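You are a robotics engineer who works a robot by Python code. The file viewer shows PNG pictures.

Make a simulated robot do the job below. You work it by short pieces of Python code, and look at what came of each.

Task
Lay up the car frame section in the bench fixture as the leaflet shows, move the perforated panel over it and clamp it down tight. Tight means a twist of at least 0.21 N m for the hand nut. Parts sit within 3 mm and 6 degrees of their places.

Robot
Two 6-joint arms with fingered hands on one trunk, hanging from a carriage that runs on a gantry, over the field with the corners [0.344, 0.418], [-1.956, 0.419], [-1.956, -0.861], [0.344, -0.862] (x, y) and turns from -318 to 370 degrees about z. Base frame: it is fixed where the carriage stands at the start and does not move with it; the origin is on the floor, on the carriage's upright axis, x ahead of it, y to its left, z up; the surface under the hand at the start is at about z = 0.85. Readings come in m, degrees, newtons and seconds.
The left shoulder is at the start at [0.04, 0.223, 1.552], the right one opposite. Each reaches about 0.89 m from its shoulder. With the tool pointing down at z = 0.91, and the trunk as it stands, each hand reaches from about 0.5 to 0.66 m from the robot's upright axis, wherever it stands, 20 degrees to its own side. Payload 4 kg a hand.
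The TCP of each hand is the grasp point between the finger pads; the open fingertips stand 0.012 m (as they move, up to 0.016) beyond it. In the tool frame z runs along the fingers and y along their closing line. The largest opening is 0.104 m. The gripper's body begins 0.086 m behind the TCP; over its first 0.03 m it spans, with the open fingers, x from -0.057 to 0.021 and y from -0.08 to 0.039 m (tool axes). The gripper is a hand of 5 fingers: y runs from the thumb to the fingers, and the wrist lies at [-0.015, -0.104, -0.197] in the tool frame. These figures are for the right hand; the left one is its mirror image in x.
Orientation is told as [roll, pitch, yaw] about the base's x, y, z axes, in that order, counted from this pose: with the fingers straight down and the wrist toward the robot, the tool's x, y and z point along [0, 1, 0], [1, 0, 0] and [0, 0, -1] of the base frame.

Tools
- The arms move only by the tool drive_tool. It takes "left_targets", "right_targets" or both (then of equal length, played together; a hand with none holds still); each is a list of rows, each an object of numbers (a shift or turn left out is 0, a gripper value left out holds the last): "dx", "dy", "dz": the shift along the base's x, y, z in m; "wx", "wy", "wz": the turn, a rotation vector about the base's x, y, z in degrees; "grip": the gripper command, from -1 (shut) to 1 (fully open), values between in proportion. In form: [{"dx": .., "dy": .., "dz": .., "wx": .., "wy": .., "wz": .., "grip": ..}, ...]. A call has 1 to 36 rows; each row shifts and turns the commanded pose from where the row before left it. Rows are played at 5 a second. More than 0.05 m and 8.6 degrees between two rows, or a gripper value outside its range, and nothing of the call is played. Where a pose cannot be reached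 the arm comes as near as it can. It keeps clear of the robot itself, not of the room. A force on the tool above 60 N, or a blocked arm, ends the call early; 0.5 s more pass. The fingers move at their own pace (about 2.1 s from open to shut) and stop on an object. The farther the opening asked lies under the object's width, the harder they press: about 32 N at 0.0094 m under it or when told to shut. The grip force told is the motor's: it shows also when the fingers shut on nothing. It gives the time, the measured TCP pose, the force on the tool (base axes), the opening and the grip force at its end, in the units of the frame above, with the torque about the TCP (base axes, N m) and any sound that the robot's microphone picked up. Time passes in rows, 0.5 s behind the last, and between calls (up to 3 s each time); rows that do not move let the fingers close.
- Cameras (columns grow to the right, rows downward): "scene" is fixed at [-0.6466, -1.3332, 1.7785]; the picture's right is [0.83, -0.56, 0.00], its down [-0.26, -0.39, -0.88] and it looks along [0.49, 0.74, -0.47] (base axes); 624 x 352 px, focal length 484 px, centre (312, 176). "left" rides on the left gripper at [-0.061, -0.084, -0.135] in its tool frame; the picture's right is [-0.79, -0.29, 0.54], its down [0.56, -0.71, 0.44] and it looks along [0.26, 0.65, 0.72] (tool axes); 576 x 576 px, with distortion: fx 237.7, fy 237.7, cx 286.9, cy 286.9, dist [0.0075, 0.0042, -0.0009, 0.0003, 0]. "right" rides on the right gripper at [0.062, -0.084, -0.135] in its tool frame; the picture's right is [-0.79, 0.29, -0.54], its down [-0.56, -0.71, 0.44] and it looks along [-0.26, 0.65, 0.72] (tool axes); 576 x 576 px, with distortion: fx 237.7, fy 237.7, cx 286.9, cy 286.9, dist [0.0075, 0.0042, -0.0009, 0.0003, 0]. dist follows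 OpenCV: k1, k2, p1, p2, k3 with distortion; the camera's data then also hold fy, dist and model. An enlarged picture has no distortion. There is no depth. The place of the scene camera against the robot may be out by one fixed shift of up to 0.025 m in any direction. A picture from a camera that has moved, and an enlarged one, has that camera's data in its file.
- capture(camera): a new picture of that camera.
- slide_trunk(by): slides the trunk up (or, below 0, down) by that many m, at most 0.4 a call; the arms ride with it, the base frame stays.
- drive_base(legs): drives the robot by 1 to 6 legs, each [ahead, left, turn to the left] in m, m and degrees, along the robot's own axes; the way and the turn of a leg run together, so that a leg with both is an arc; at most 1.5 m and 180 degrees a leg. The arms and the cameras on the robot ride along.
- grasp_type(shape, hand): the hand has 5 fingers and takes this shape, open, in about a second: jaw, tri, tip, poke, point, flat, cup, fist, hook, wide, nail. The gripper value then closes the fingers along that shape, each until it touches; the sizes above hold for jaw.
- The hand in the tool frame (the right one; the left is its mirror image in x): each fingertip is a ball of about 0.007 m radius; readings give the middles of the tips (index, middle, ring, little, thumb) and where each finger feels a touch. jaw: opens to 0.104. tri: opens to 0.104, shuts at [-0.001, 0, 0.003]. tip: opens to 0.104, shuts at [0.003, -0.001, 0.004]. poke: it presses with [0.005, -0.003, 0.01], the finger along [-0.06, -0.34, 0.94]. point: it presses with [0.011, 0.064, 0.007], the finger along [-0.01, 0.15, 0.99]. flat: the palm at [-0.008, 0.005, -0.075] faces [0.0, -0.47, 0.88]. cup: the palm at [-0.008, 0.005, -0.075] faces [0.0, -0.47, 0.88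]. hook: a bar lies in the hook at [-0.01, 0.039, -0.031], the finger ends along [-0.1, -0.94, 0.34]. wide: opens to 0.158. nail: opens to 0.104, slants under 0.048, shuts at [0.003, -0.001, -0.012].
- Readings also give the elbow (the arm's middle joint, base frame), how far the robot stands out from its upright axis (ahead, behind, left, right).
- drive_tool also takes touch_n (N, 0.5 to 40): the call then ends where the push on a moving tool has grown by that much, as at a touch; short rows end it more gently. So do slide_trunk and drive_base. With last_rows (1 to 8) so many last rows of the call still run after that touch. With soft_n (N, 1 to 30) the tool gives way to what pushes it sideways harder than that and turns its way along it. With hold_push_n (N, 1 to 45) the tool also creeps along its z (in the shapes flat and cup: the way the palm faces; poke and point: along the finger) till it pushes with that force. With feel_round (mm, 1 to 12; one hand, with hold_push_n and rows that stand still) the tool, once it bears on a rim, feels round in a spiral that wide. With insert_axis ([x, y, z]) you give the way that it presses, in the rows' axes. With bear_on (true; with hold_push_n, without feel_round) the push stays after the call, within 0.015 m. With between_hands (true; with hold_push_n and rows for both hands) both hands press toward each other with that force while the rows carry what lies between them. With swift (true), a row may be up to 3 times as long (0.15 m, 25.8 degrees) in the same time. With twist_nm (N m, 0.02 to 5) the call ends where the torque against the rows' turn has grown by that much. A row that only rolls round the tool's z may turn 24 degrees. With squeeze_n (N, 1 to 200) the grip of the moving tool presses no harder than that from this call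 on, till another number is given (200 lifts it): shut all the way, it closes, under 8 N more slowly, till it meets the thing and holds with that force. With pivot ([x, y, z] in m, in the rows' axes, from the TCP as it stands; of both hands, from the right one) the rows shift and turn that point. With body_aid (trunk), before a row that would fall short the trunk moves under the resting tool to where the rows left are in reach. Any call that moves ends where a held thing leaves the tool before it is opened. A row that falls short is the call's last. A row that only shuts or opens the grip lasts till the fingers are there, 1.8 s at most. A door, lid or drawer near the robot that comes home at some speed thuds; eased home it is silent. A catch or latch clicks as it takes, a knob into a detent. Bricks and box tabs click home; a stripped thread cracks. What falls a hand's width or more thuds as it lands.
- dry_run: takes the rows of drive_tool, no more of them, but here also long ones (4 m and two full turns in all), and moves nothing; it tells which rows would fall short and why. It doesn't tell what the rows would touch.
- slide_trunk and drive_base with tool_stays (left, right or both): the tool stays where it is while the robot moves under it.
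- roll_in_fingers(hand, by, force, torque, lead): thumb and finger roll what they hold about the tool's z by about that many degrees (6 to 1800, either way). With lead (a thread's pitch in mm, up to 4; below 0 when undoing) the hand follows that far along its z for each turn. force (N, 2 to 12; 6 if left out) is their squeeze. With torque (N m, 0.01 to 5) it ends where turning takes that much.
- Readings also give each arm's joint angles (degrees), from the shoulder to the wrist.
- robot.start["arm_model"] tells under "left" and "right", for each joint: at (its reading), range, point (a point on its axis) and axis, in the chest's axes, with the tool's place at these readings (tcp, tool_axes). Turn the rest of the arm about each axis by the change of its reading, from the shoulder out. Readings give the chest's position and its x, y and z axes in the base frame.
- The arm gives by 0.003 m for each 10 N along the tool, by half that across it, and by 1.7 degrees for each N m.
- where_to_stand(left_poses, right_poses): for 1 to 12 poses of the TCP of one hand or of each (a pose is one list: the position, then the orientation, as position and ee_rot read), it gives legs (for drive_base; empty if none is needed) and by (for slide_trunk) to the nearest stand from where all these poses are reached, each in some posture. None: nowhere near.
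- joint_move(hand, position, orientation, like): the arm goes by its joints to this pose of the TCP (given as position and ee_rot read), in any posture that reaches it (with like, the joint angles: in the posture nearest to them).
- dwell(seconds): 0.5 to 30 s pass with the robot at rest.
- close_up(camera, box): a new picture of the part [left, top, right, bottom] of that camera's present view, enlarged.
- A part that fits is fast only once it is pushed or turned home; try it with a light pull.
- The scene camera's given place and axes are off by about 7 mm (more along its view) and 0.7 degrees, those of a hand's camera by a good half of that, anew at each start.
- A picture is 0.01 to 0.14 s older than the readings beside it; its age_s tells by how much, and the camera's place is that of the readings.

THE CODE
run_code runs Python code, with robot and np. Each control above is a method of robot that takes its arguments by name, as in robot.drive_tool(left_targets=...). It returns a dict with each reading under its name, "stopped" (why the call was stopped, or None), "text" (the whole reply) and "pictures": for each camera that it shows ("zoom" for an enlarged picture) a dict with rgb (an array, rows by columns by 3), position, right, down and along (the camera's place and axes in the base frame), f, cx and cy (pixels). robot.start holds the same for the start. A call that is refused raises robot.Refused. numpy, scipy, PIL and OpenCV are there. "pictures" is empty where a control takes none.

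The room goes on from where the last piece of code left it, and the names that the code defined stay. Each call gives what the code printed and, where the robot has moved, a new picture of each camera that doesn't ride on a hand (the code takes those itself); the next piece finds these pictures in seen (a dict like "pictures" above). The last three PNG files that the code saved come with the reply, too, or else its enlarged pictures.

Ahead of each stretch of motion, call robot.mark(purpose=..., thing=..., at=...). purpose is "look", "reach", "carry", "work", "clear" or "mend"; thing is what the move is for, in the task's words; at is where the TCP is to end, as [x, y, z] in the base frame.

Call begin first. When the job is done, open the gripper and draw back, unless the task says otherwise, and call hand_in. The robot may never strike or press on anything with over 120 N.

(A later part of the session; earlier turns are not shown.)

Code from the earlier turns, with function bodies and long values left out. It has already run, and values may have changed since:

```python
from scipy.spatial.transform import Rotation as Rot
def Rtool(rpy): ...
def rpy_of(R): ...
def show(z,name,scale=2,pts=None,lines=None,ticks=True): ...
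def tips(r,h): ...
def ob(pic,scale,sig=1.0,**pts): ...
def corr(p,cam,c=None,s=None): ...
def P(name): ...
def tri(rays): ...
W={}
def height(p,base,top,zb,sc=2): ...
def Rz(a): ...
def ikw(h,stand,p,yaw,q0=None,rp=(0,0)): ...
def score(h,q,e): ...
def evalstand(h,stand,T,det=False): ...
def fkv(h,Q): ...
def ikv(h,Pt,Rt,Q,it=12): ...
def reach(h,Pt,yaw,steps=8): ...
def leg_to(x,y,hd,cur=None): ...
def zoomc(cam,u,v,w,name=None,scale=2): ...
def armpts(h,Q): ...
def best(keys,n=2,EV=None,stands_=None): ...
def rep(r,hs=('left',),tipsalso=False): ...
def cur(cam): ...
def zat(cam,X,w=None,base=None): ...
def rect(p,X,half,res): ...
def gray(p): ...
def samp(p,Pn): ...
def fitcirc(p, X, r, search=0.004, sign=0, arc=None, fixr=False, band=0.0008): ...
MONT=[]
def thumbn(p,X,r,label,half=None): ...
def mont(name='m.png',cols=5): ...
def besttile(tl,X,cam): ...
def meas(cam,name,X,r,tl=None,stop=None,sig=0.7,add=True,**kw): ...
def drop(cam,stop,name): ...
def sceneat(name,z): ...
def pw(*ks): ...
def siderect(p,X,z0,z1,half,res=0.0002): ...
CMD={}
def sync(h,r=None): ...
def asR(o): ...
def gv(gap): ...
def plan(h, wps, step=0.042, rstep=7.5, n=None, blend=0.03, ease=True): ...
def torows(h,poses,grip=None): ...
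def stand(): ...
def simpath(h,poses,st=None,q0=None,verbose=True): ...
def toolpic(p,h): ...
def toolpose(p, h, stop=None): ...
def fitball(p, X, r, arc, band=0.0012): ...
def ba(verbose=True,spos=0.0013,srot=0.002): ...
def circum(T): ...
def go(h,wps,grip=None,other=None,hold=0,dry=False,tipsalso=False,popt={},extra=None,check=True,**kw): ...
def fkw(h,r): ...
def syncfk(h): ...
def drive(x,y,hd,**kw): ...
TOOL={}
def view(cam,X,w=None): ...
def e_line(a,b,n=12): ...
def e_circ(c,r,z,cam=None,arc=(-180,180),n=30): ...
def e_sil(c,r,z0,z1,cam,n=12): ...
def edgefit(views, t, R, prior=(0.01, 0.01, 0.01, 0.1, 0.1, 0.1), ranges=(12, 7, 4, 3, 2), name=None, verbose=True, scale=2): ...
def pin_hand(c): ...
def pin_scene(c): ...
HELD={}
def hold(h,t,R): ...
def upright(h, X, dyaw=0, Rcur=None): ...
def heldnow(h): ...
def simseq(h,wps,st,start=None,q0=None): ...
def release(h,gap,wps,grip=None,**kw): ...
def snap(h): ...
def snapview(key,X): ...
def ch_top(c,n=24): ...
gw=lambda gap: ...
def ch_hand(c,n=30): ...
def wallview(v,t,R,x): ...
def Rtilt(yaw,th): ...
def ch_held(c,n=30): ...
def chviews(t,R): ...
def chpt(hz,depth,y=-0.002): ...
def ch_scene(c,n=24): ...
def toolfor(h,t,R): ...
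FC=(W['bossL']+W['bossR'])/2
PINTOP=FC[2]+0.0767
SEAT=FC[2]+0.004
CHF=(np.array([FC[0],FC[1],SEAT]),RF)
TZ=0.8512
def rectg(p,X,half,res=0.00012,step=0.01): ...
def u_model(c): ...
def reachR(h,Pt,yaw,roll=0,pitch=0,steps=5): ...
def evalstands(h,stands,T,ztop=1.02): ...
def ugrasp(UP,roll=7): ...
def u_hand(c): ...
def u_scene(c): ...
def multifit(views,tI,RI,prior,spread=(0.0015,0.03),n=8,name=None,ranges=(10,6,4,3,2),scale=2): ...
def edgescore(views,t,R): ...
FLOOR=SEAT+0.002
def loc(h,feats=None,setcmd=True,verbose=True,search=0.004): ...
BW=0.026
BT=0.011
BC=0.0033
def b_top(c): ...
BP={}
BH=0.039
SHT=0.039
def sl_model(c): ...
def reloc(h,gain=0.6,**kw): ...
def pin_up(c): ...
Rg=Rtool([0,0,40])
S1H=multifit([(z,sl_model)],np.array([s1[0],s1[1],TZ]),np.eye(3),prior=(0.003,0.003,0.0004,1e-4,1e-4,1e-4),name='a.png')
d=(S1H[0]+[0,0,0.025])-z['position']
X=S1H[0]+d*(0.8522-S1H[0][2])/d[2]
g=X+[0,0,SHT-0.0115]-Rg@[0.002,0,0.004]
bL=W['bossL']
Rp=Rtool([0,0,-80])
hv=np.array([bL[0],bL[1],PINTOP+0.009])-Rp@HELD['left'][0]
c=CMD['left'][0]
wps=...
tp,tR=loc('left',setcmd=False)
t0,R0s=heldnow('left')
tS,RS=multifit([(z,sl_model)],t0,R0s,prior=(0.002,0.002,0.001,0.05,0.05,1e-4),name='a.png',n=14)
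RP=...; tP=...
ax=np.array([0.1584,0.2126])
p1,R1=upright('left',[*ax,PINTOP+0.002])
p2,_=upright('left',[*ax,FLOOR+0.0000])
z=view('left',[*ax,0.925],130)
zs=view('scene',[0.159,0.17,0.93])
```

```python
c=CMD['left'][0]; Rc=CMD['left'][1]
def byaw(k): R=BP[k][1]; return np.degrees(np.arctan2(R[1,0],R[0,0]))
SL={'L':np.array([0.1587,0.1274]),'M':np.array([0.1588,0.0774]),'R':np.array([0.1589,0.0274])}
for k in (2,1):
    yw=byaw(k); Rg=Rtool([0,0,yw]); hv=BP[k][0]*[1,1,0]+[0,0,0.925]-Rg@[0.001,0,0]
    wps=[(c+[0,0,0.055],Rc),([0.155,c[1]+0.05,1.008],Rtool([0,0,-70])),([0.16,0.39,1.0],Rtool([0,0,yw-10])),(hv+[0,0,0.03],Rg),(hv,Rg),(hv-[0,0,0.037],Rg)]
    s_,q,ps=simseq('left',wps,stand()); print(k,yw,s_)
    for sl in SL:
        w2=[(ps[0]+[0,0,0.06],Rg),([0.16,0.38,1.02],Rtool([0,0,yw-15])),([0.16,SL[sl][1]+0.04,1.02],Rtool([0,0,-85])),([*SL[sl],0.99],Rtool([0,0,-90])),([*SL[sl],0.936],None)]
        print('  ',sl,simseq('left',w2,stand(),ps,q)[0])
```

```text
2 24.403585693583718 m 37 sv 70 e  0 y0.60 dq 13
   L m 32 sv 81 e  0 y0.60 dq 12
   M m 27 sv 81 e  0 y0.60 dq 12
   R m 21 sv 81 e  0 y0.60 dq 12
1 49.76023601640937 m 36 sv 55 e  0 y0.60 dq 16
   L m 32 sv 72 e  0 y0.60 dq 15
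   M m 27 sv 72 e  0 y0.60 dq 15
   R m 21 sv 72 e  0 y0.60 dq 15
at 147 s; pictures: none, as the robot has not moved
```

```python
k=2; yw=byaw(k); Rg=Rtool([0,0,yw]); hv=BP[k][0]*[1,1,0]+[0,0,0.925]-Rg@[0.001,0,0]
wps=[(c+[0,0,0.055],Rc),([0.155,c[1]+0.05,1.008],Rtool([0,0,-70])),([0.16,0.39,1.0],Rtool([0,0,yw-10])),(hv+[0,0,0.025],Rg),(hv,Rg)]
robot.mark(purpose='reach',thing='bulkhead',at=hv.tolist())
r=release('left',0.038,wps,popt=dict(blend=0.02))
print(r['left_fingertips'])
tp,tR=reloc('left')
z=view('left',BP[k][0]+[0,0,0.025],140)
BF=multifit([(z,b_top)],BP[k][0],BP[k][1],prior=(0.003,0.003,0.0004,1e-4,1e-4,0.03),name='a.png')
zs=view('scene',[0.159,0.17,0.93]); show(zs,'b.png',2)
```

```text
sim left: margin 37.0 sv 75 err 0.0 ymax 0.598 dq 13 q [-20.  37.  69.  -2. -35.  79.]
t 152.6 stopped: None | base [-0.4318, 0.1044, -35.0] chest z 1.552
  left [0.1693, 0.4763, 0.9263] [0.0, -0.1, 24.1] F [-0.1, 0.4, -0.6] T [0.01, -0.02, -0.01] gap 0.0389 grip 0.1
  extra {"left joints allow a turn about the tool's z of": [30.0, -100.0]}
[[-0.0085, 0.0256, 0.0044], [0.0102, 0.0266, 0.0025], [0.0255, -0.0069, -0.0545], [0.0418, -0.0084, -0.0624], [0.0006, -0.0263, 0.0021]]
loc left [] 
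  corr [0. 0. 0.] [0. 0. 0.] tool [0.1702 0.4744 0.9262] [-0.12 -0.15 24.19] -cmd [ 0.2 -0.6  1.2] [-0.12 -0.15 -0.21]
scores [249.5, 247.5, 243.2, 242.8, 242.4, 241.6, 220.8, 203.0]
fit t [0.1709 0.4758 0.8501] rpy [ 0.    0.   24.19] inl ['41/70'] sd [0.1  0.11 0.25] [0.01 0.01 0.12]
at 153 s; pictures: scene, a.png, b.png
```

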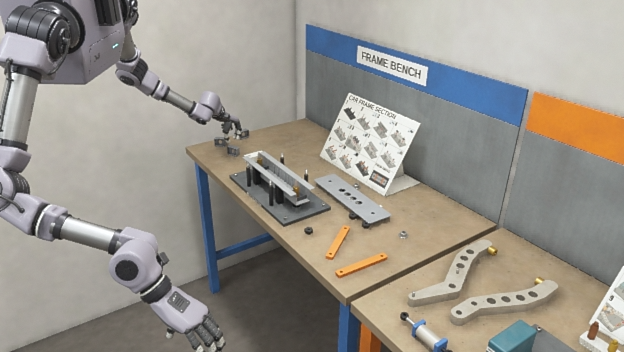

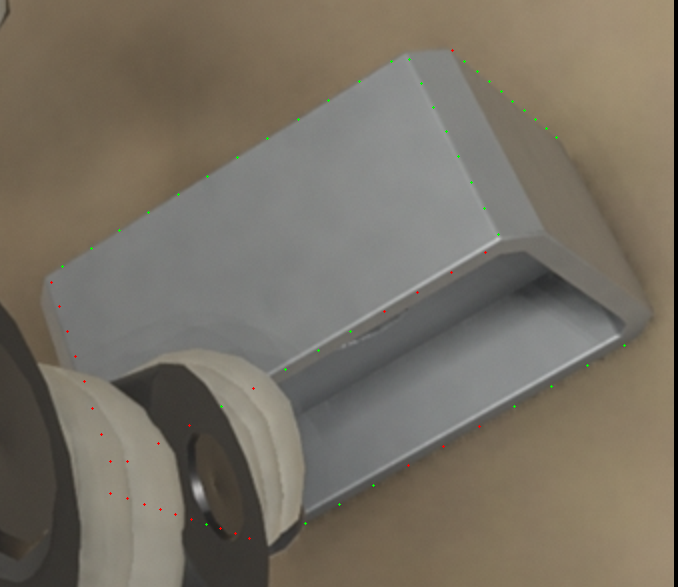

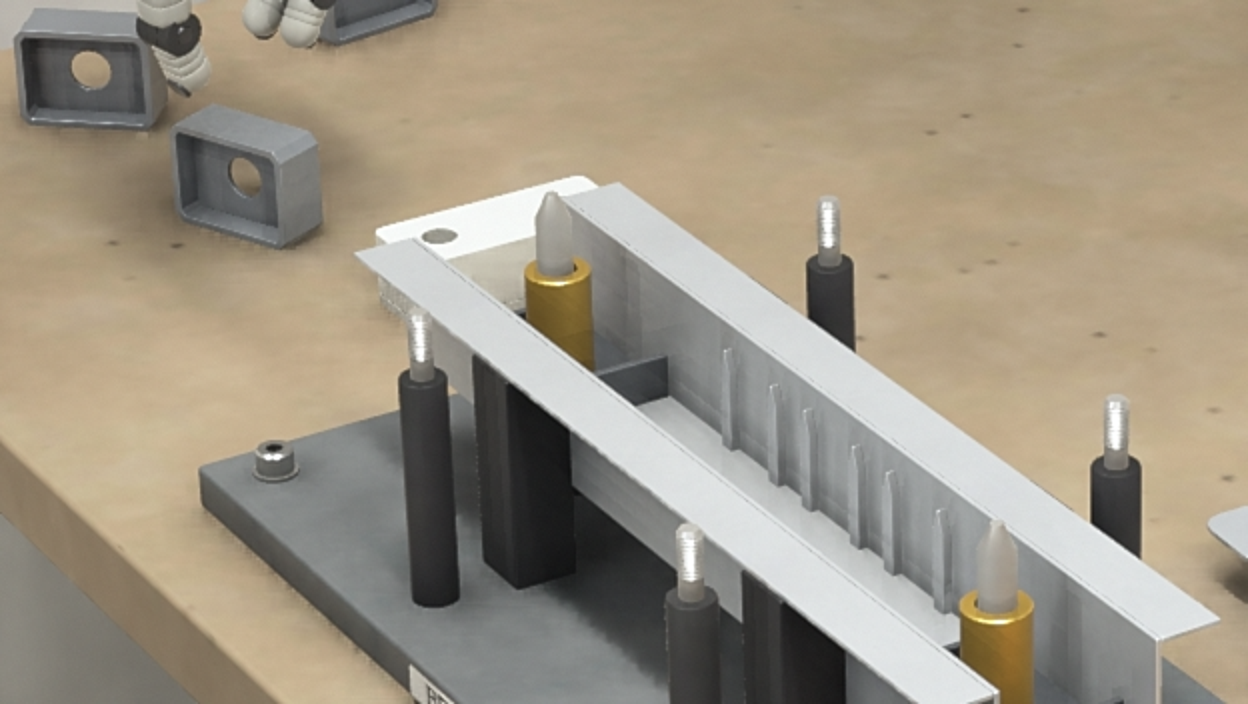

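```python
X=np.array([0.1706,0.4757,0.8507]); Rg=Rtool([0,0,24.2]); g=X+[0,0,BH-0.0055]-Rg@[0.001,0,0.003]
robot.mark(purpose='reach',thing='bulkhead',at=g.tolist())
r=go('left',[(g,Rg)],popt=dict(step=0.02),extra=[dict(grip=gv(0.012)),dict(),dict()],tipsalso=True,squeeze_n=9)
z=view('left',X+[0,0,0.03],170); show(z,'a.png',2)
zs=view('scene',X+[0,0,0.03]); show(zs,'b.png',2)
```

```text
sim left: margin 43.8 sv 69 err 0.0 ymax 0.552 dq 5 q [-13.  33.  56.  -6. -28.  77.]
t 155.5 stopped: None | base [-0.4318, 0.1044, -35.0] chest z 1.552
  left [0.1728, 0.4746, 0.8875] [0.1, -0.2, 24.1] F [0.1, -0.2, -0.2] T [-0.02, -0.01, -0.02] gap 0.0198 grip 9.5
   tips [[-0.0069, 0.0152, 0.0025], [0.0103, 0.0164, 0.0046], [0.0269, -0.0074, -0.0627], [0.0425, -0.0081, -0.0686], [-0.0003, -0.017, 0.0018]] q [-13.3, 32.8, 0.0, 56.2, -6.9, -27.4, 77.3]
  extra {'left_mean force': [0.29, -0.17, -0.32], 'left_touch': [[-0.0066, 0.0107, 0.004], [0.0094, 0.0103, 0.0032], None, None, [-0.0002, -0.0115, 0.004]], 'right_mean force': [-0.13, 0.25, -0.32], "left joints allow a turn about the tool's z of": [20.0, -80.0]}
  fk-cmd mm [ 1.1 -0.6  0. ]
at 156 s; pictures: scene, a.png, b.png
```

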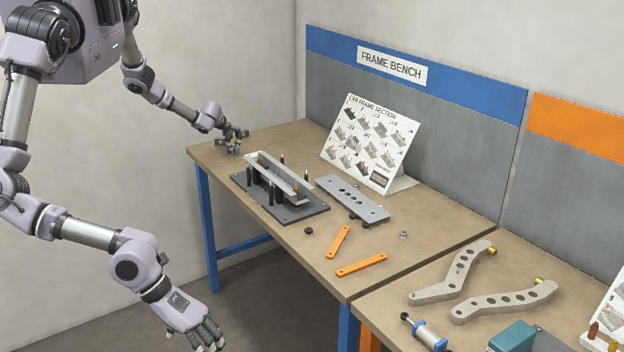

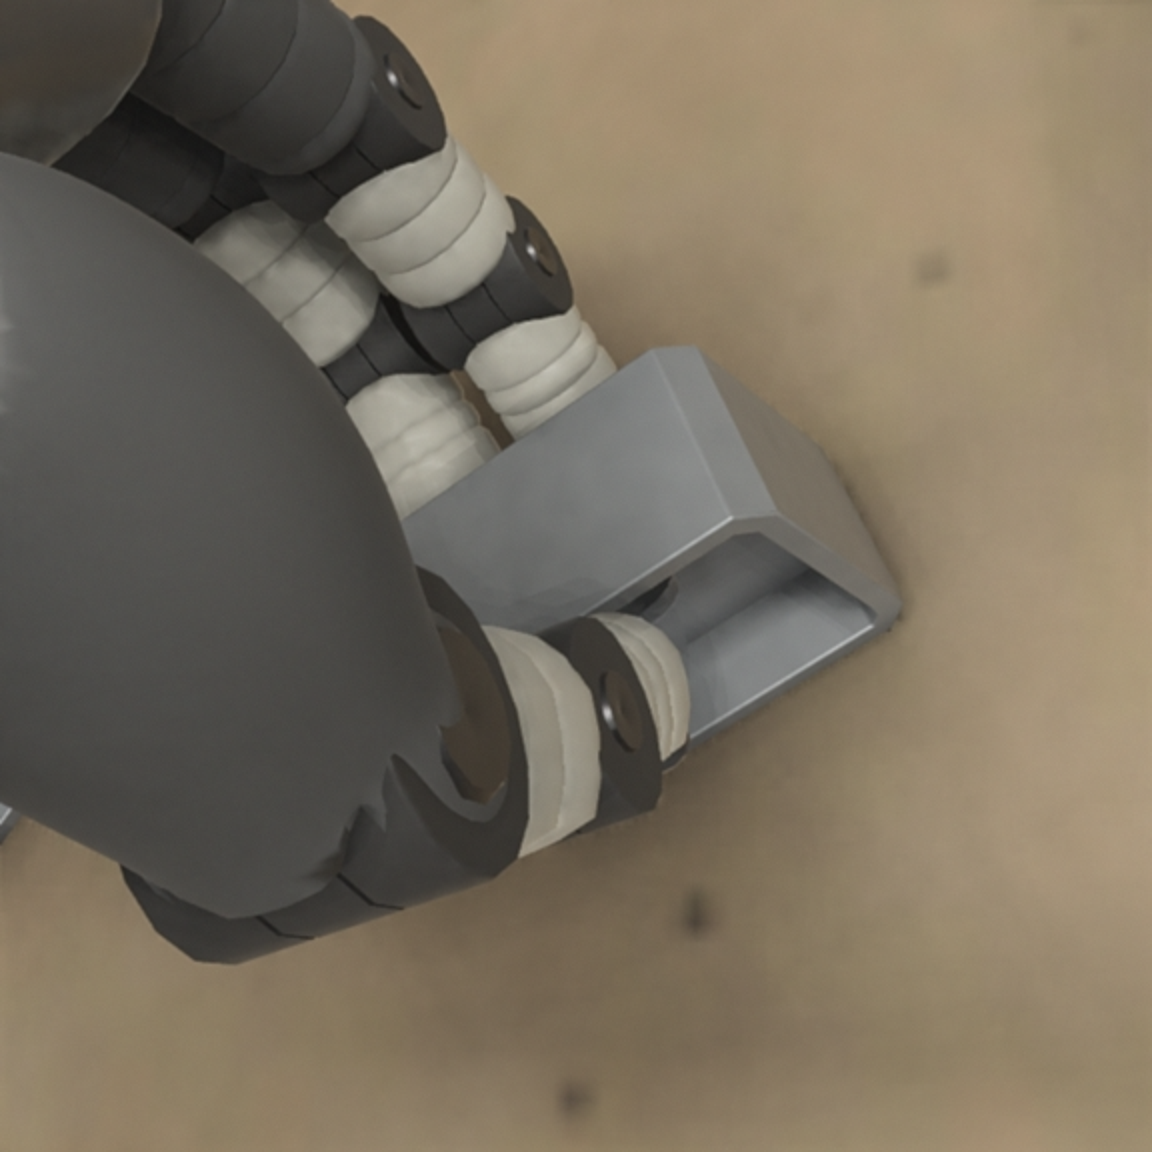

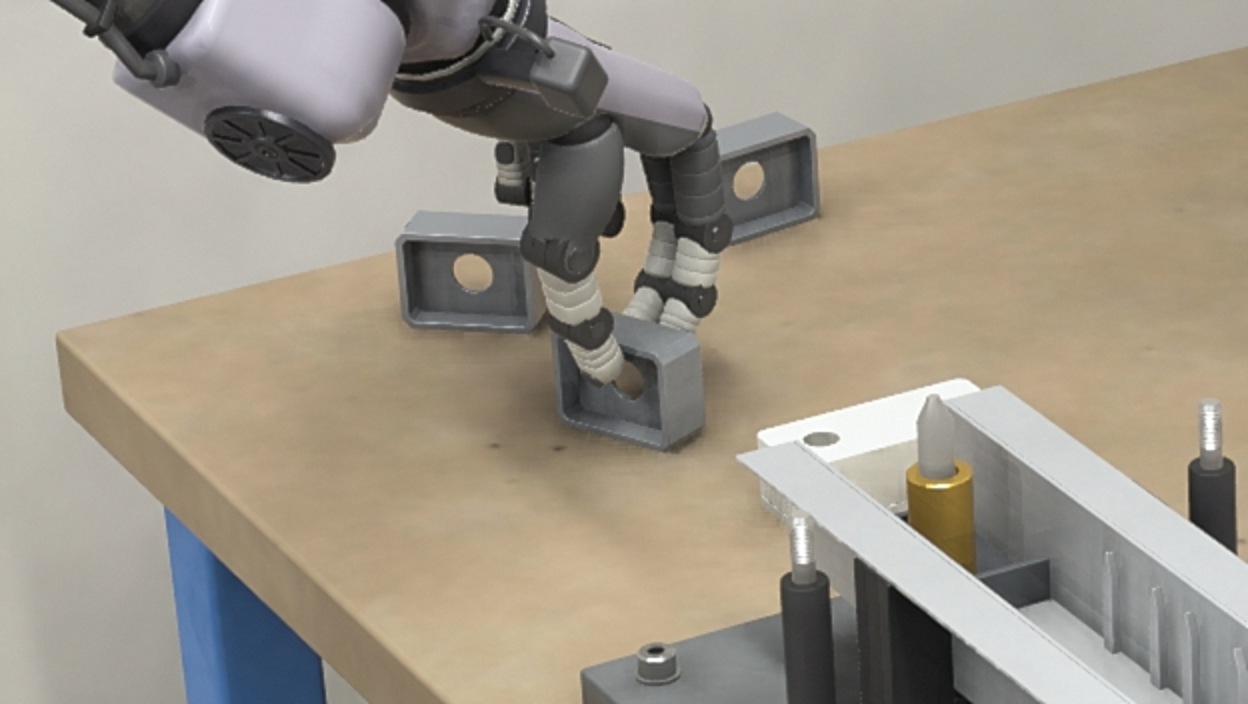

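```python
TOOL['left']=(CMD['left'][0]+[0.0005,-0.0003,0],CMD['left'][1].copy()); hold('left',X*[1,1,0]+[0,0,TZ],Rz(24.2))
hv,Rp=toolfor('left',[*SL['M'],0.950],Rz(-90+0.07)); c=CMD['left'][0]
wps=[(c+[0,0,0.06],Rg),([0.16,0.34,1.028],Rtool([0,0,5])),([hv[0],hv[1]+0.06,1.028],Rtool([0,0,-82])),(hv+[0,0,0.015],Rp),(hv,Rp)]
robot.mark(purpose='carry',thing='bulkhead',at=hv.tolist())
r=go('left',wps,tipsalso=True)
MONT.clear(); tp,tR=loc('left',setcmd=False); MONT.clear()
t0,R0s=heldnow('left'); print(t0)
z=view('left',t0+[0,0,0.02],170); zs=view('scene',t0+[0,0,0.02])
tS,RS=multifit([(z,b_top),(zs,b_top)],t0,R0s,prior=(0.002,0.002,0.001,0.05,0.05,0.03),name='a.png',n=10)
show(z,'b.png',2)
print(RS[:,2])
```

```text
held [ 0.0015 -0.0003  0.036 ] axis in tool [ 0. -0. -1.]
sim left: margin 28.6 sv 81 err 0.0 ymax 0.589 dq 12 q [ 13.  18.  78.  50. -73. -63.]
t 160.0 stopped: None | base [-0.4318, 0.1044, -35.0] chest z 1.552
  left [0.1582, 0.0776, 0.9857] [-0.2, 0.0, -90.2] F [0.4, -0.2, -0.6] T [0.0, -0.01, -0.04] gap 0.0198 grip 8.7
   tips [[-0.0069, 0.0152, 0.0025], [0.0096, 0.0151, 0.0041], [0.0267, -0.0055, -0.0648], [0.0426, -0.0066, -0.0709], [-0.0003, -0.017, 0.0018]] q [12.8, 17.8, 0.0, 77.6, 50.2, -72.8, -63.6]
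  extra {'left_touch': [[-0.0068, 0.0111, 0.003], [0.0105, 0.0101, 0.0029], None, None, [-0.0008, -0.0108, 0.0029]], "left joints allow a turn about the tool's z of": [60.0, -210.0]}
  fk-cmd mm [ 0.6  0.5 -1.3]
loc left [('stNL', 0.1), ('stNR', 0.4), ('nut1', 0.5), ('b1F', 0.3)] 
  corr [ 1.  -0.2 -1.1] [-0.02 -0.02  0.08] tool [0.1584 0.0769 0.9856] [ -0.23  -0.17 -90.25] -cmd [ 1.1 -0.2 -0.4] [-0.23 -0.17 -0.32]
[0.1598 0.0771 0.9496]
scores [747.7, 746.5, 746.0, 745.8, 745.6, 744.3, 629.7, 622.1, 501.9, 455.8]
fit t [0.1604 0.0777 0.9485] rpy [ -0.43   0.82 -88.68] inl ['41/70', '53/70'] sd [0.07 0.06 0.07] [0.1  0.11 0.15]
[ 0.0079 -0.0141  0.9999]
at 160 s; pictures: scene, a.png, b.png
```

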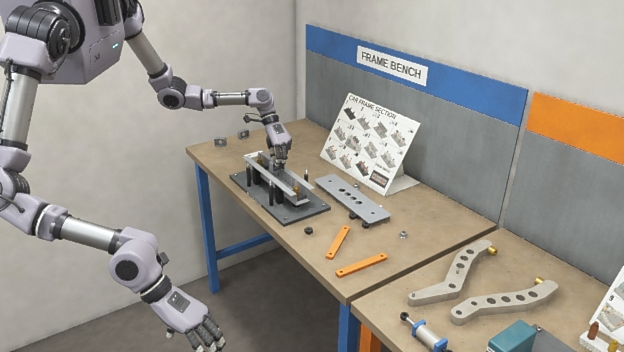

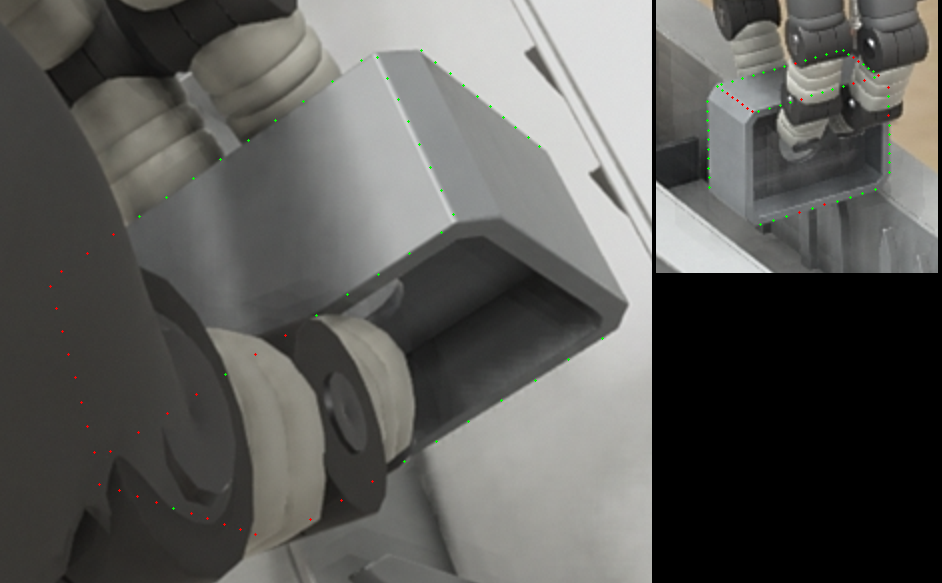

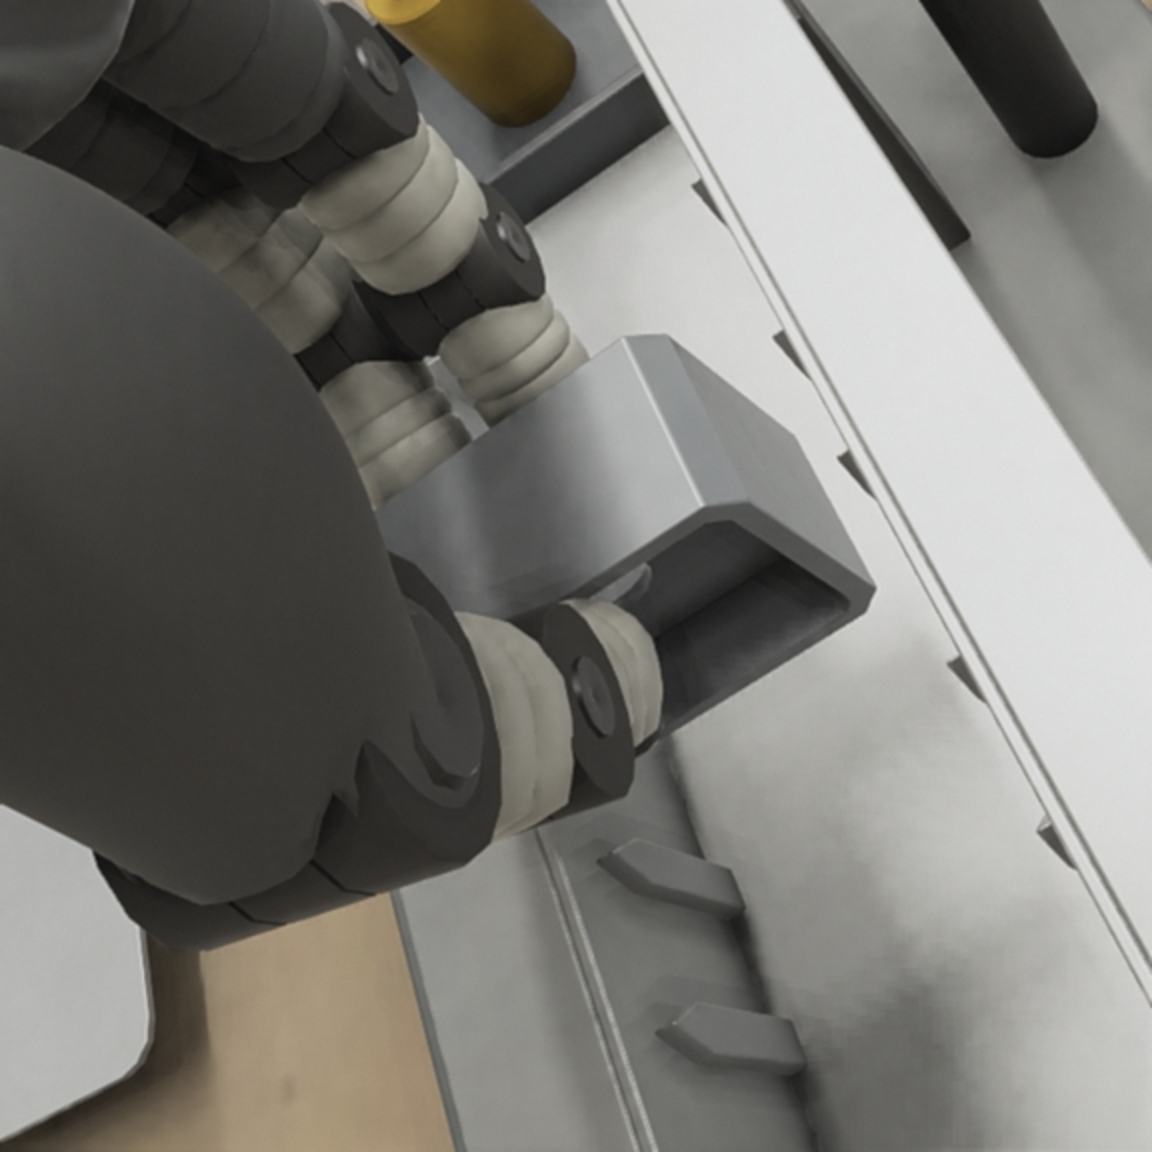

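```python
print(CHF[0],Rot.from_matrix(CHF[1]).as_euler('xyz',degrees=True))
pts=[[FC[0]+sx*0.024,FC[1]+y0+sy*0.015,SEAT+0.036] for sx in(-1,1) for y0 in(-0.05,0,0.05) for sy in (-1,1)]
lines=[np.array([[FC[0]+sx*w,FC[1]+yy,0.943] for yy in np.linspace(-0.12,0.1,5)]) for sx in (-1,1) for w in (0.027,0.05)]
show(z,'b.png',2,pts=pts,lines=lines)
```

```text
[0.1588 0.0774 0.8979] [0.     0.     0.0685]
at 160 s; pictures: b.png
```

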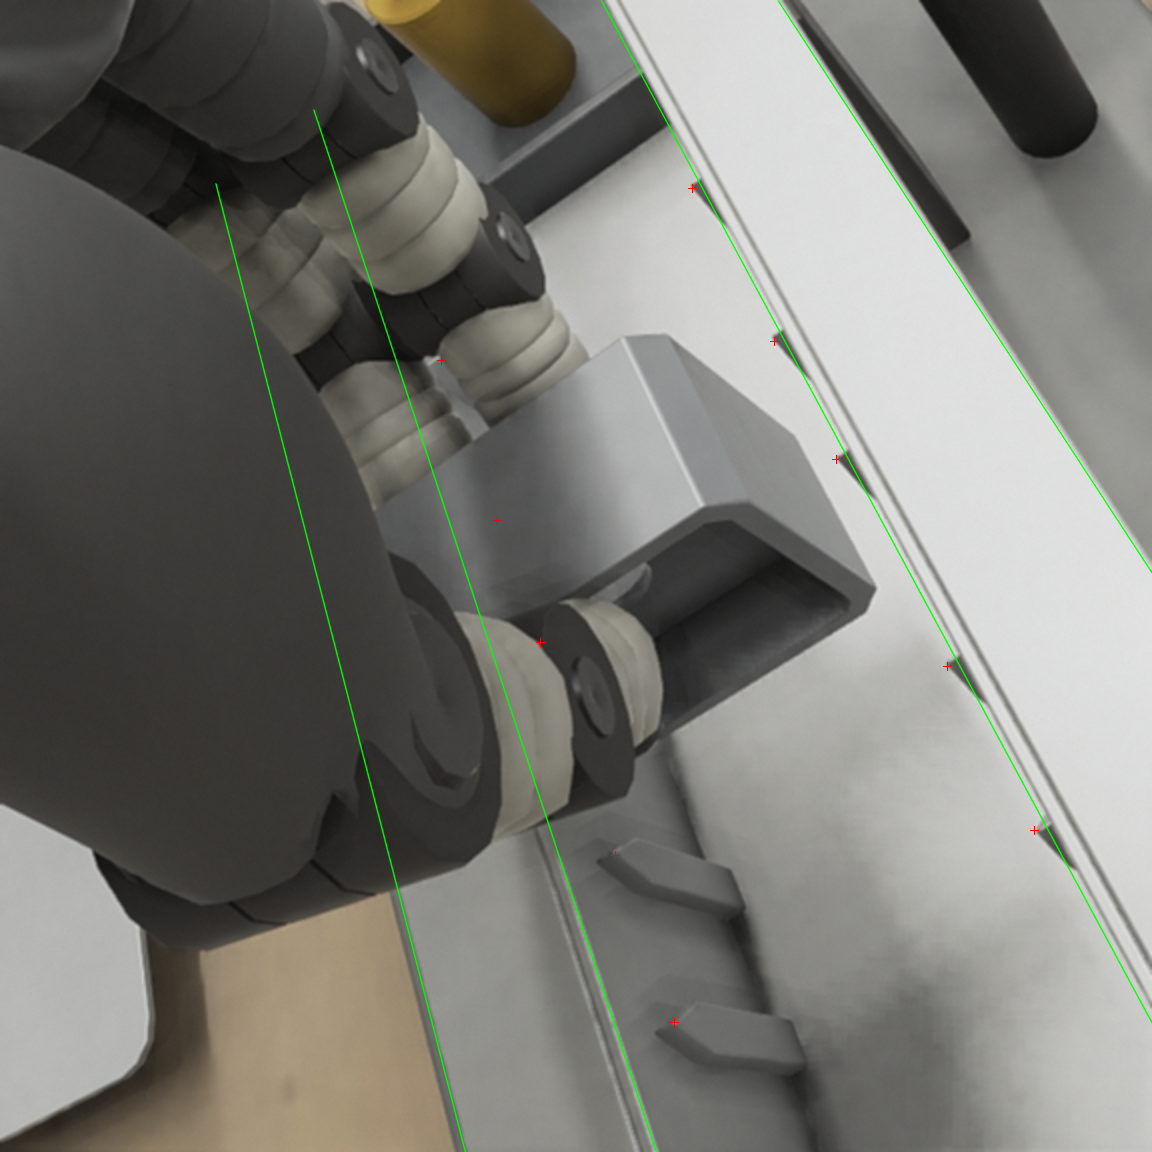

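```python
def insert_b(sl,tp,tR,tS,RS,thing):
    CMD['left']=[tp.copy(),tR.copy()]; TOOL['left']=(tp,tR); hold('left',tS,RS)
    Rt=Rz(-90+0.07)
    p1,R1=toolfor('left',[*SL[sl],0.945],Rt); p2,_=toolfor('left',[*SL[sl],FLOOR-0.002],Rt)
    print(p1,p2,rpy_of(R1))
    robot.mark(purpose='carry',thing=thing,at=p2.tolist())
    r=go('left',[(p1,R1),(p2,R1)],popt=dict(step=0.005,blend=0.001,rstep=1.5),touch_n=6)
    print('seat TCP z expected',p2[2]+0.002)
    z=view('left',[*SL[sl],0.925],170); zs=view('scene',[*SL[sl],0.925]); show(z,'a.png',2); show(zs,'b.png',2)
    return r
r=insert_b('M',tp,tR,tS,RS,'bulkhead')
```

```text
held [ 0.0021 -0.0009  0.037 ] axis in tool [ 0.004   0.0171 -0.9998]
[0.1566 0.0771 0.982 ] [0.1566 0.0771 0.935 ] [  0.2276  -0.9793 -91.5082]
sim left: margin 27.0 sv 88 err 0.0 ymax 0.376 dq 1 q [ 16.  16.  65.  52. -67. -74.]
t 162.6 stopped: None | base [-0.4318, 0.1044, -35.0] chest z 1.5521
  left [0.1559, 0.0773, 0.9354] [0.3, -0.9, -91.2] F [-0.9, -0.5, 3.3] T [0.0, 0.0, 0.0] gap 0.0198 grip 8.9
  extra {'left_touch': [[-0.0071, 0.0113, 0.0029], [0.0104, 0.0098, 0.0022], None, None, [-0.0001, -0.0112, 0.0036]], "left joints allow a turn about the tool's z of": [40.0, -180.0]}
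  fk-cmd mm [-0.3  1.1  1.4]
seat TCP z expected 0.9369849017037023
at 163 s; pictures: scene, a.png, b.png
```

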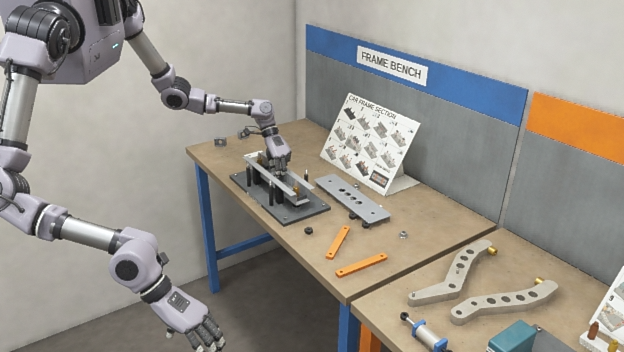

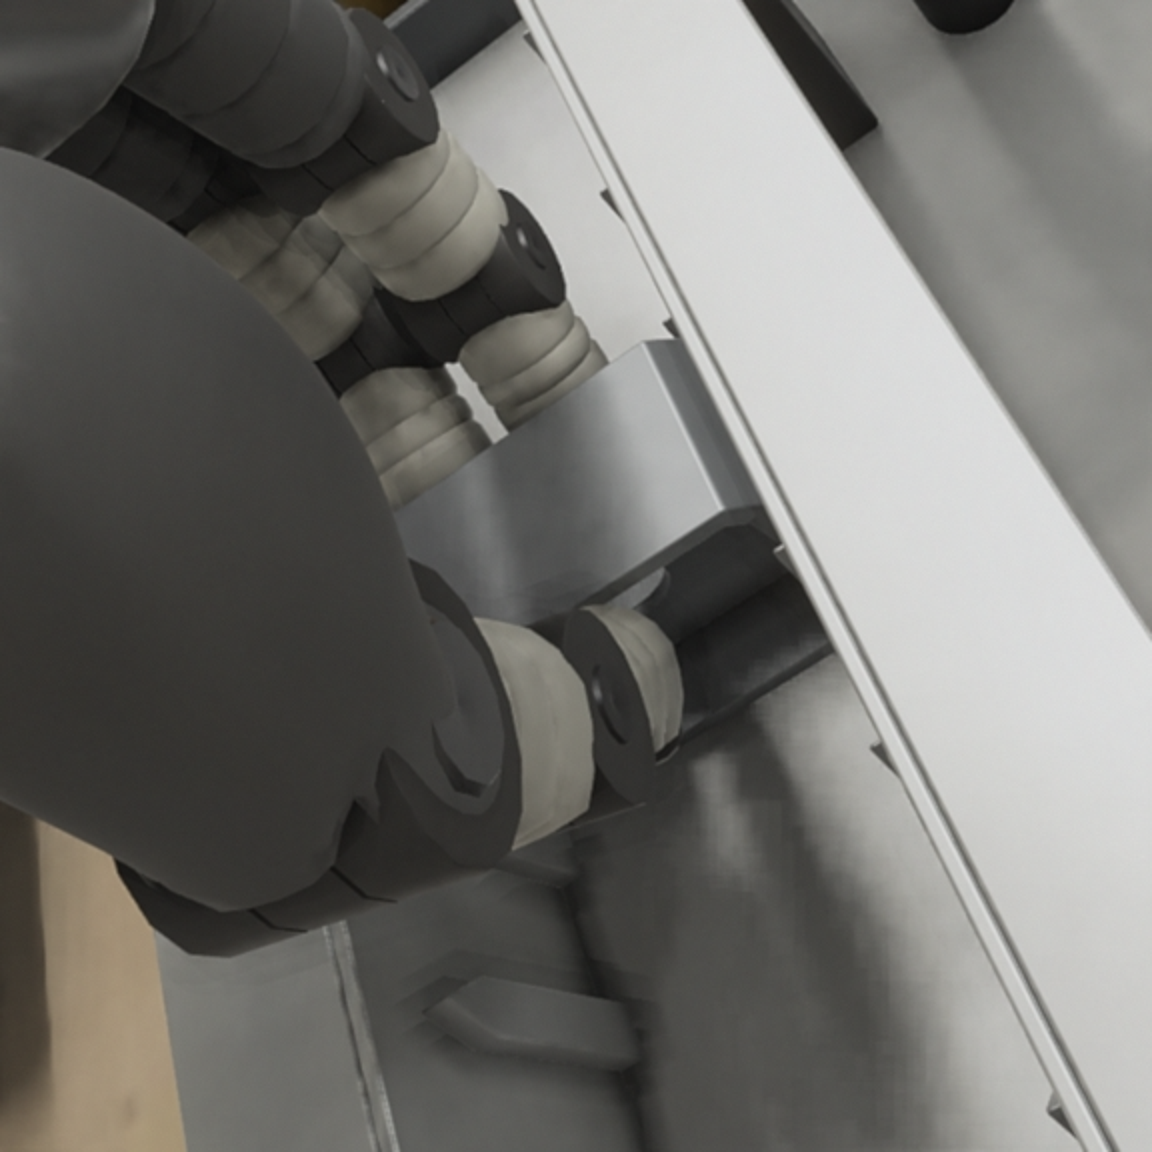

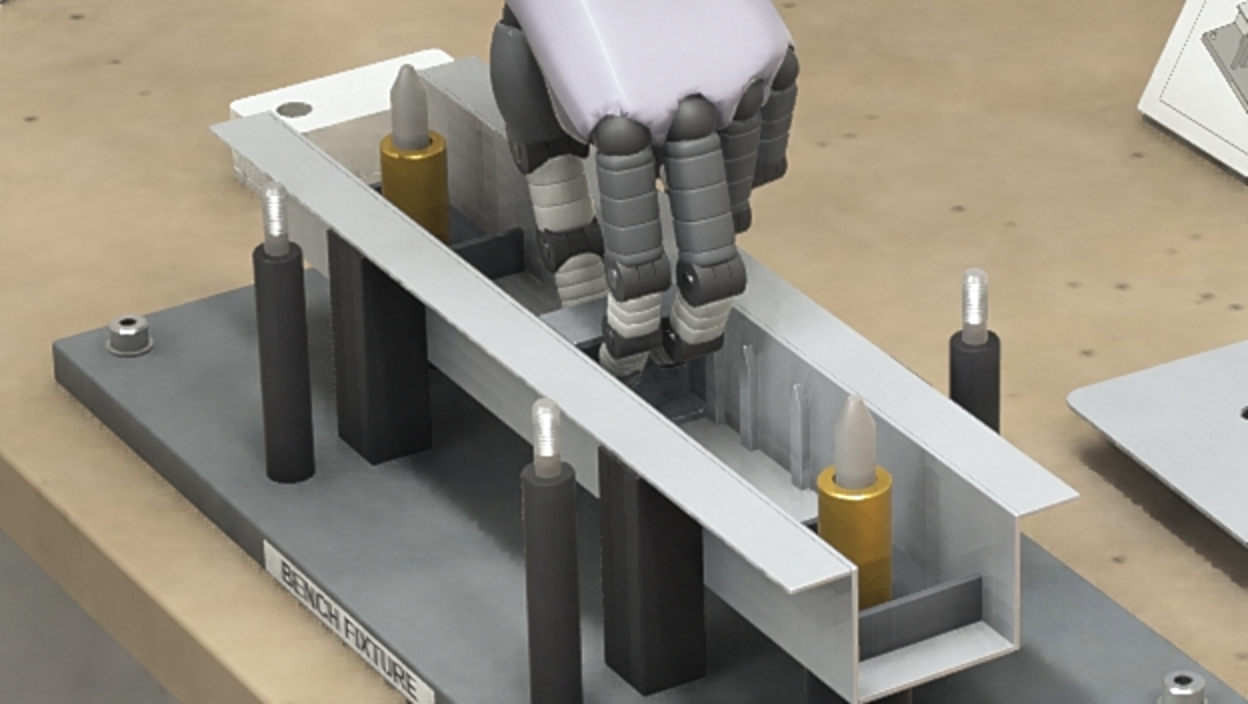

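```python
c=CMD['left'][0]; Rc=CMD['left'][1]
k=1; yw=byaw(k); Rg=Rtool([0,0,yw]); hv=BP[k][0]*[1,1,0]+[0,0,0.925]-Rg@[0.001,0,0]
wps=[(c+[0,0,0.045],Rc),([0.157,c[1]+0.06,1.008],Rtool([0,0,-78])),([0.16,0.42,1.005],Rtool([0,0,yw-20])),(hv+[0,0,0.025],Rg),(hv,Rg)]
print(simseq('left',wps,stand())[0])
robot.mark(purpose='reach',thing='second bulkhead',at=hv.tolist())
r=release('left',0.038,wps,popt=dict(blend=0.02))
tp,tR=reloc('left')
z=view('left',BP[k][0]+[0,0,0.025],140)
BF=multifit([(z,b_top)],BP[k][0],BP[k][1],prior=(0.003,0.003,0.0004,1e-4,1e-4,0.03),name='a.png')
zs=view('scene',[0.159,0.08,0.93]); show(zs,'b.png',2)
tM,RM=edgefit([(zs,lambda c:b_top(c)[:4])],np.array([*SL['M'],FLOOR]),Rz(-90),prior=(0.001,0.001,0.001,1e-2,1e-2,0.02),name='c.png')
```

```text
m 28 sv 79 e  0 y0.60 dq 11
sim left: margin 27.8 sv 79 err 0.0 ymax 0.603 dq 11 q [-17.  42.  54.   5. -37.  94.]
t 170.7 stopped: None | base [-0.4318, 0.1044, -35.0] chest z 1.552
  left [0.161, 0.5978, 0.925] [0.3, 0.0, 49.9] F [1.1, -0.1, 0.4] T [-0.02, 0.0, 0.0] gap 0.0384 grip 0.1
  extra {"left joints allow a turn about the tool's z of": [30.0, -50.0]}
loc left [] 
  corr [0. 0. 0.] [0. 0. 0.] tool [0.1624 0.5977 0.9271] [ 0.17 -0.13 49.63] -cmd [-1.8  1.2  2.1] [ 0.17 -0.13 -0.13]
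scores [271.0, 269.9, 269.8, 268.1, 266.8, 255.3, 174.5, 123.2]
fit t [0.1648 0.5973 0.8513] rpy [ 0.   0.  49.7] inl ['40/70'] sd [0.05 0.14 0.26] [0.01 0.01 0.13]
fit t [0.1587 0.0777 0.9008] rpy [  1.1    0.18 -91.  ] inl ['35/40'] sd [0.51 0.79 0.47] [0.33 0.3  0.55]
at 171 s; pictures: scene, a.png, b.png, c.png
```

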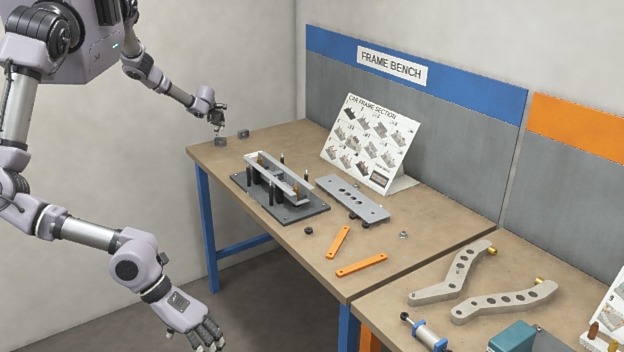

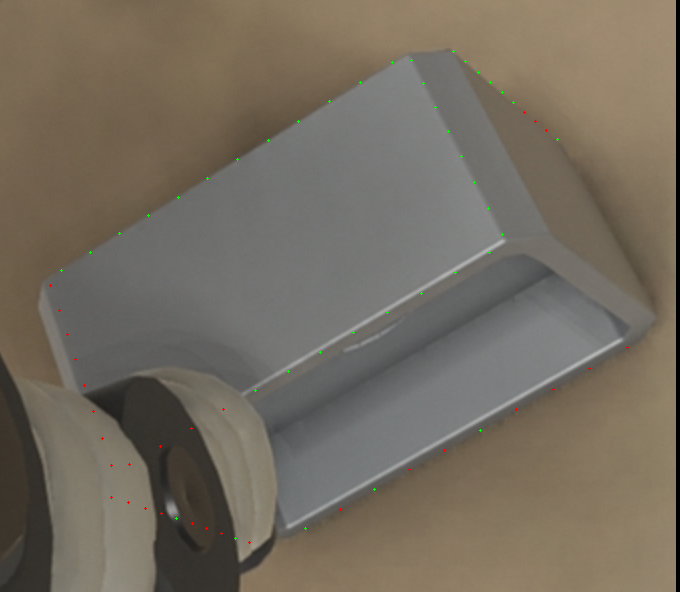

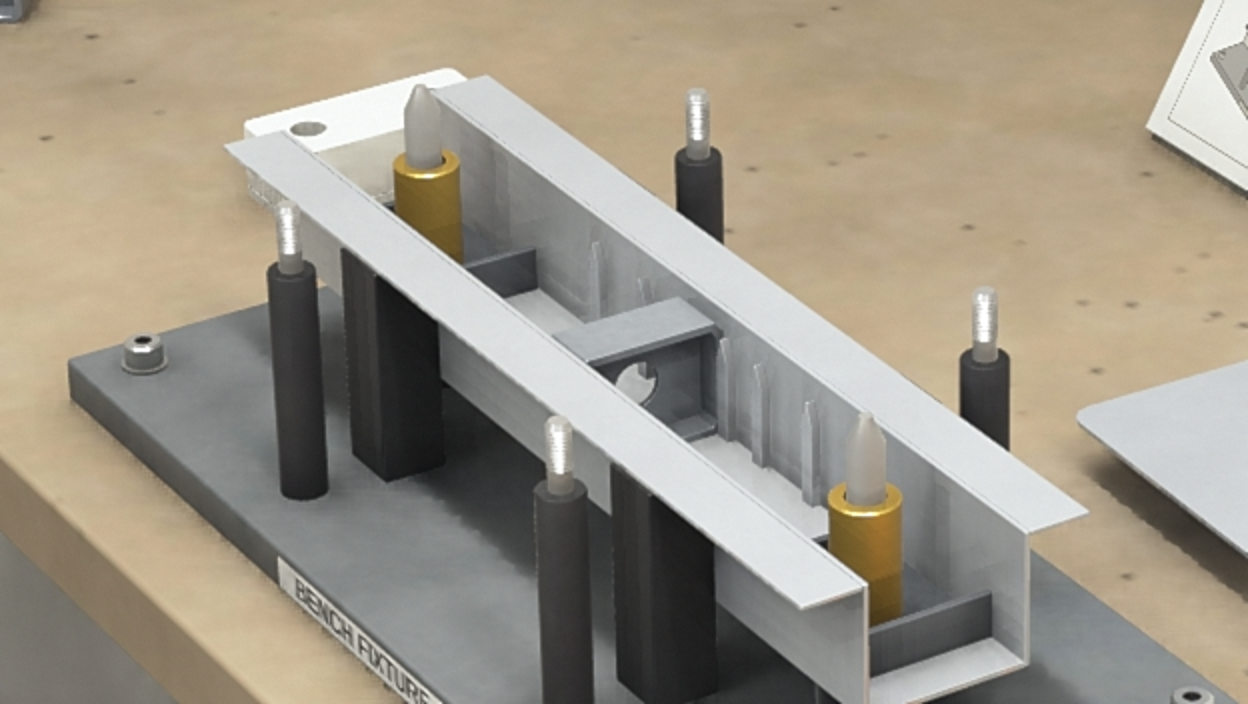

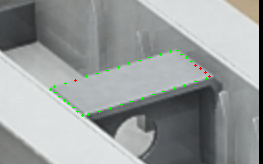

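```python
X=np.array([0.1646,0.5974,0.8513]); Rg=Rtool([0,0,49.7]); g=X+[0,0,BH-0.0058]-Rg@[0.001,0,0.003]
robot.mark(purpose='reach',thing='second bulkhead',at=g.tolist())
r=go('left',[(g,Rg)],popt=dict(step=0.02),extra=[dict(grip=gv(0.012)),dict()],tipsalso=True)
TOOL['left']=(CMD['left'][0].copy(),CMD['left'][1].copy()); hold('left',X*[1,1,0]+[0,0,TZ],Rz(49.7))
hv,Rp=toolfor('left',[*SL['R'],0.950],Rz(-90+0.07)); c=CMD['left'][0]
wps=[(c+[0,0,0.06],Rg),([0.16,0.36,1.028],Rtool([0,0,18])),([hv[0],hv[1]+0.06,1.028],Rtool([0,0,-82])),(hv+[0,0,0.015],Rp),(hv,Rp)]
go('left',wps,dry=True)
```

```text
sim left: margin 34.6 sv 53 err 0.0 ymax 0.587 dq 7 q [ -6.  37.  37.  -0. -28.  90.]
t 173.5 stopped: None | base [-0.4318, 0.1044, -35.0] chest z 1.552
  left [0.1641, 0.5957, 0.8869] [0.1, 0.1, 50.2] F [-0.2, 0.1, 0.6] T [0.06, 0.0, 0.0] gap 0.0169 grip 9.2
   tips [[-0.0069, 0.0163, 0.004], [0.01, 0.015, 0.0037], [0.0268, -0.0073, -0.0633], [0.0424, -0.0086, -0.0679], [0.0001, -0.0172, 0.0021]] q [-6.4, 37.0, 0.0, 36.5, -0.3, -28.7, 90.2]
  extra {'left_mean force': [0.06, -0.08, 0.28], 'left_touch': [[-0.0074, 0.0108, 0.0043], [0.0102, 0.0101, 0.0036], None, None, [-0.0001, -0.0114, 0.0029]], 'right_mean force': [-0.28, 0.6, 0.11], "left joints allow a turn about the tool's z of": [20.0, -30.0]}
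  fk-cmd mm [-1.  -0.8 -1.1]
held [0.001  0.     0.0363] axis in tool [-0. -0. -1.]
sim left: margin 22.5 sv 71 err 0.0 ymax 0.605 dq 16 q [ 17.  11.  74.  43. -73. -63.]
24 rows; every row is in reach
left fingertips at the last pose, as now bent (base frame): [[0.15, 0.011, 0.98], [0.167, 0.012, 0.98], [0.184, 0.034, 1.047], [0.199, 0.036, 1.052], [0.157, 0.044, 0.981]]
at 173 s; pictures: scene
```

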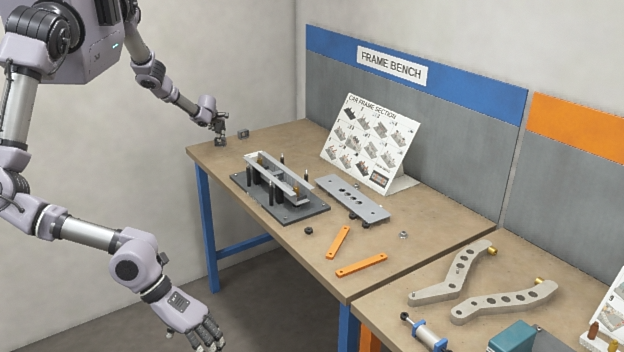

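```python
robot.mark(purpose='carry',thing='second bulkhead',at=hv.tolist())
r=go('left',wps)
MONT.clear(); tp,tR=loc('left',setcmd=False); MONT.clear()
t0,R0s=heldnow('left'); print(t0)
z=view('left',t0+[0,0,0.02],170); zs=view('scene',t0+[0,0,0.02])
tS,RS=multifit([(z,b_top),(zs,b_top)],t0,R0s,prior=(0.002,0.002,0.001,0.05,0.05,0.03),name='a.png',n=10)
show(z,'b.png',2,pts=pts,lines=lines)
print(RS[:,2])
```

```text
sim left: margin 22.5 sv 71 err 0.0 ymax 0.605 dq 16 q [ 17.  11.  74.  43. -73. -63.]
t 178.8 stopped: None | base [-0.4318, 0.1044, -35.0] chest z 1.552
  left [0.1584, 0.0275, 0.9823] [0.1, 0.2, -89.6] F [-1.1, 0.4, 0.2] T [-0.01, 0.03, -0.01] gap 0.0165 grip 9.1
  extra {'left_touch': [[-0.0072, 0.0114, 0.0033], [0.0094, 0.0101, 0.0041], None, None, [0.0013, -0.0116, 0.0027]], "left joints allow a turn about the tool's z of": [50.0, -180.0]}
  fk-cmd mm [ 0.2  0.2 -2.7]
loc left [('scNR', 0.4), ('stNR', 0.2), ('nut1', 0.2), ('b1F', 0.3)] 
  corr [ 0.5  0.6 -1. ] [-0.01 -0.    0.02] tool [0.158  0.027  0.9839] [ -0.05   0.15 -89.65] -cmd [ 0.1 -0.4 -2.4] [-0.05  0.15  0.28]
[0.1589 0.0271 0.9476]
scores [713.7, 713.4, 712.7, 712.7, 712.7, 654.3, 626.2, 579.3, 514.5, 484.5]
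fit t [0.1601 0.0284 0.9471] rpy [  1.17   1.89 -88.81] inl ['39/70', '49/70'] sd [0.06 0.06 0.07] [0.1  0.11 0.15]
[-0.0197 -0.0334  0.9992]
at 179 s; pictures: scene, a.png, b.png
```

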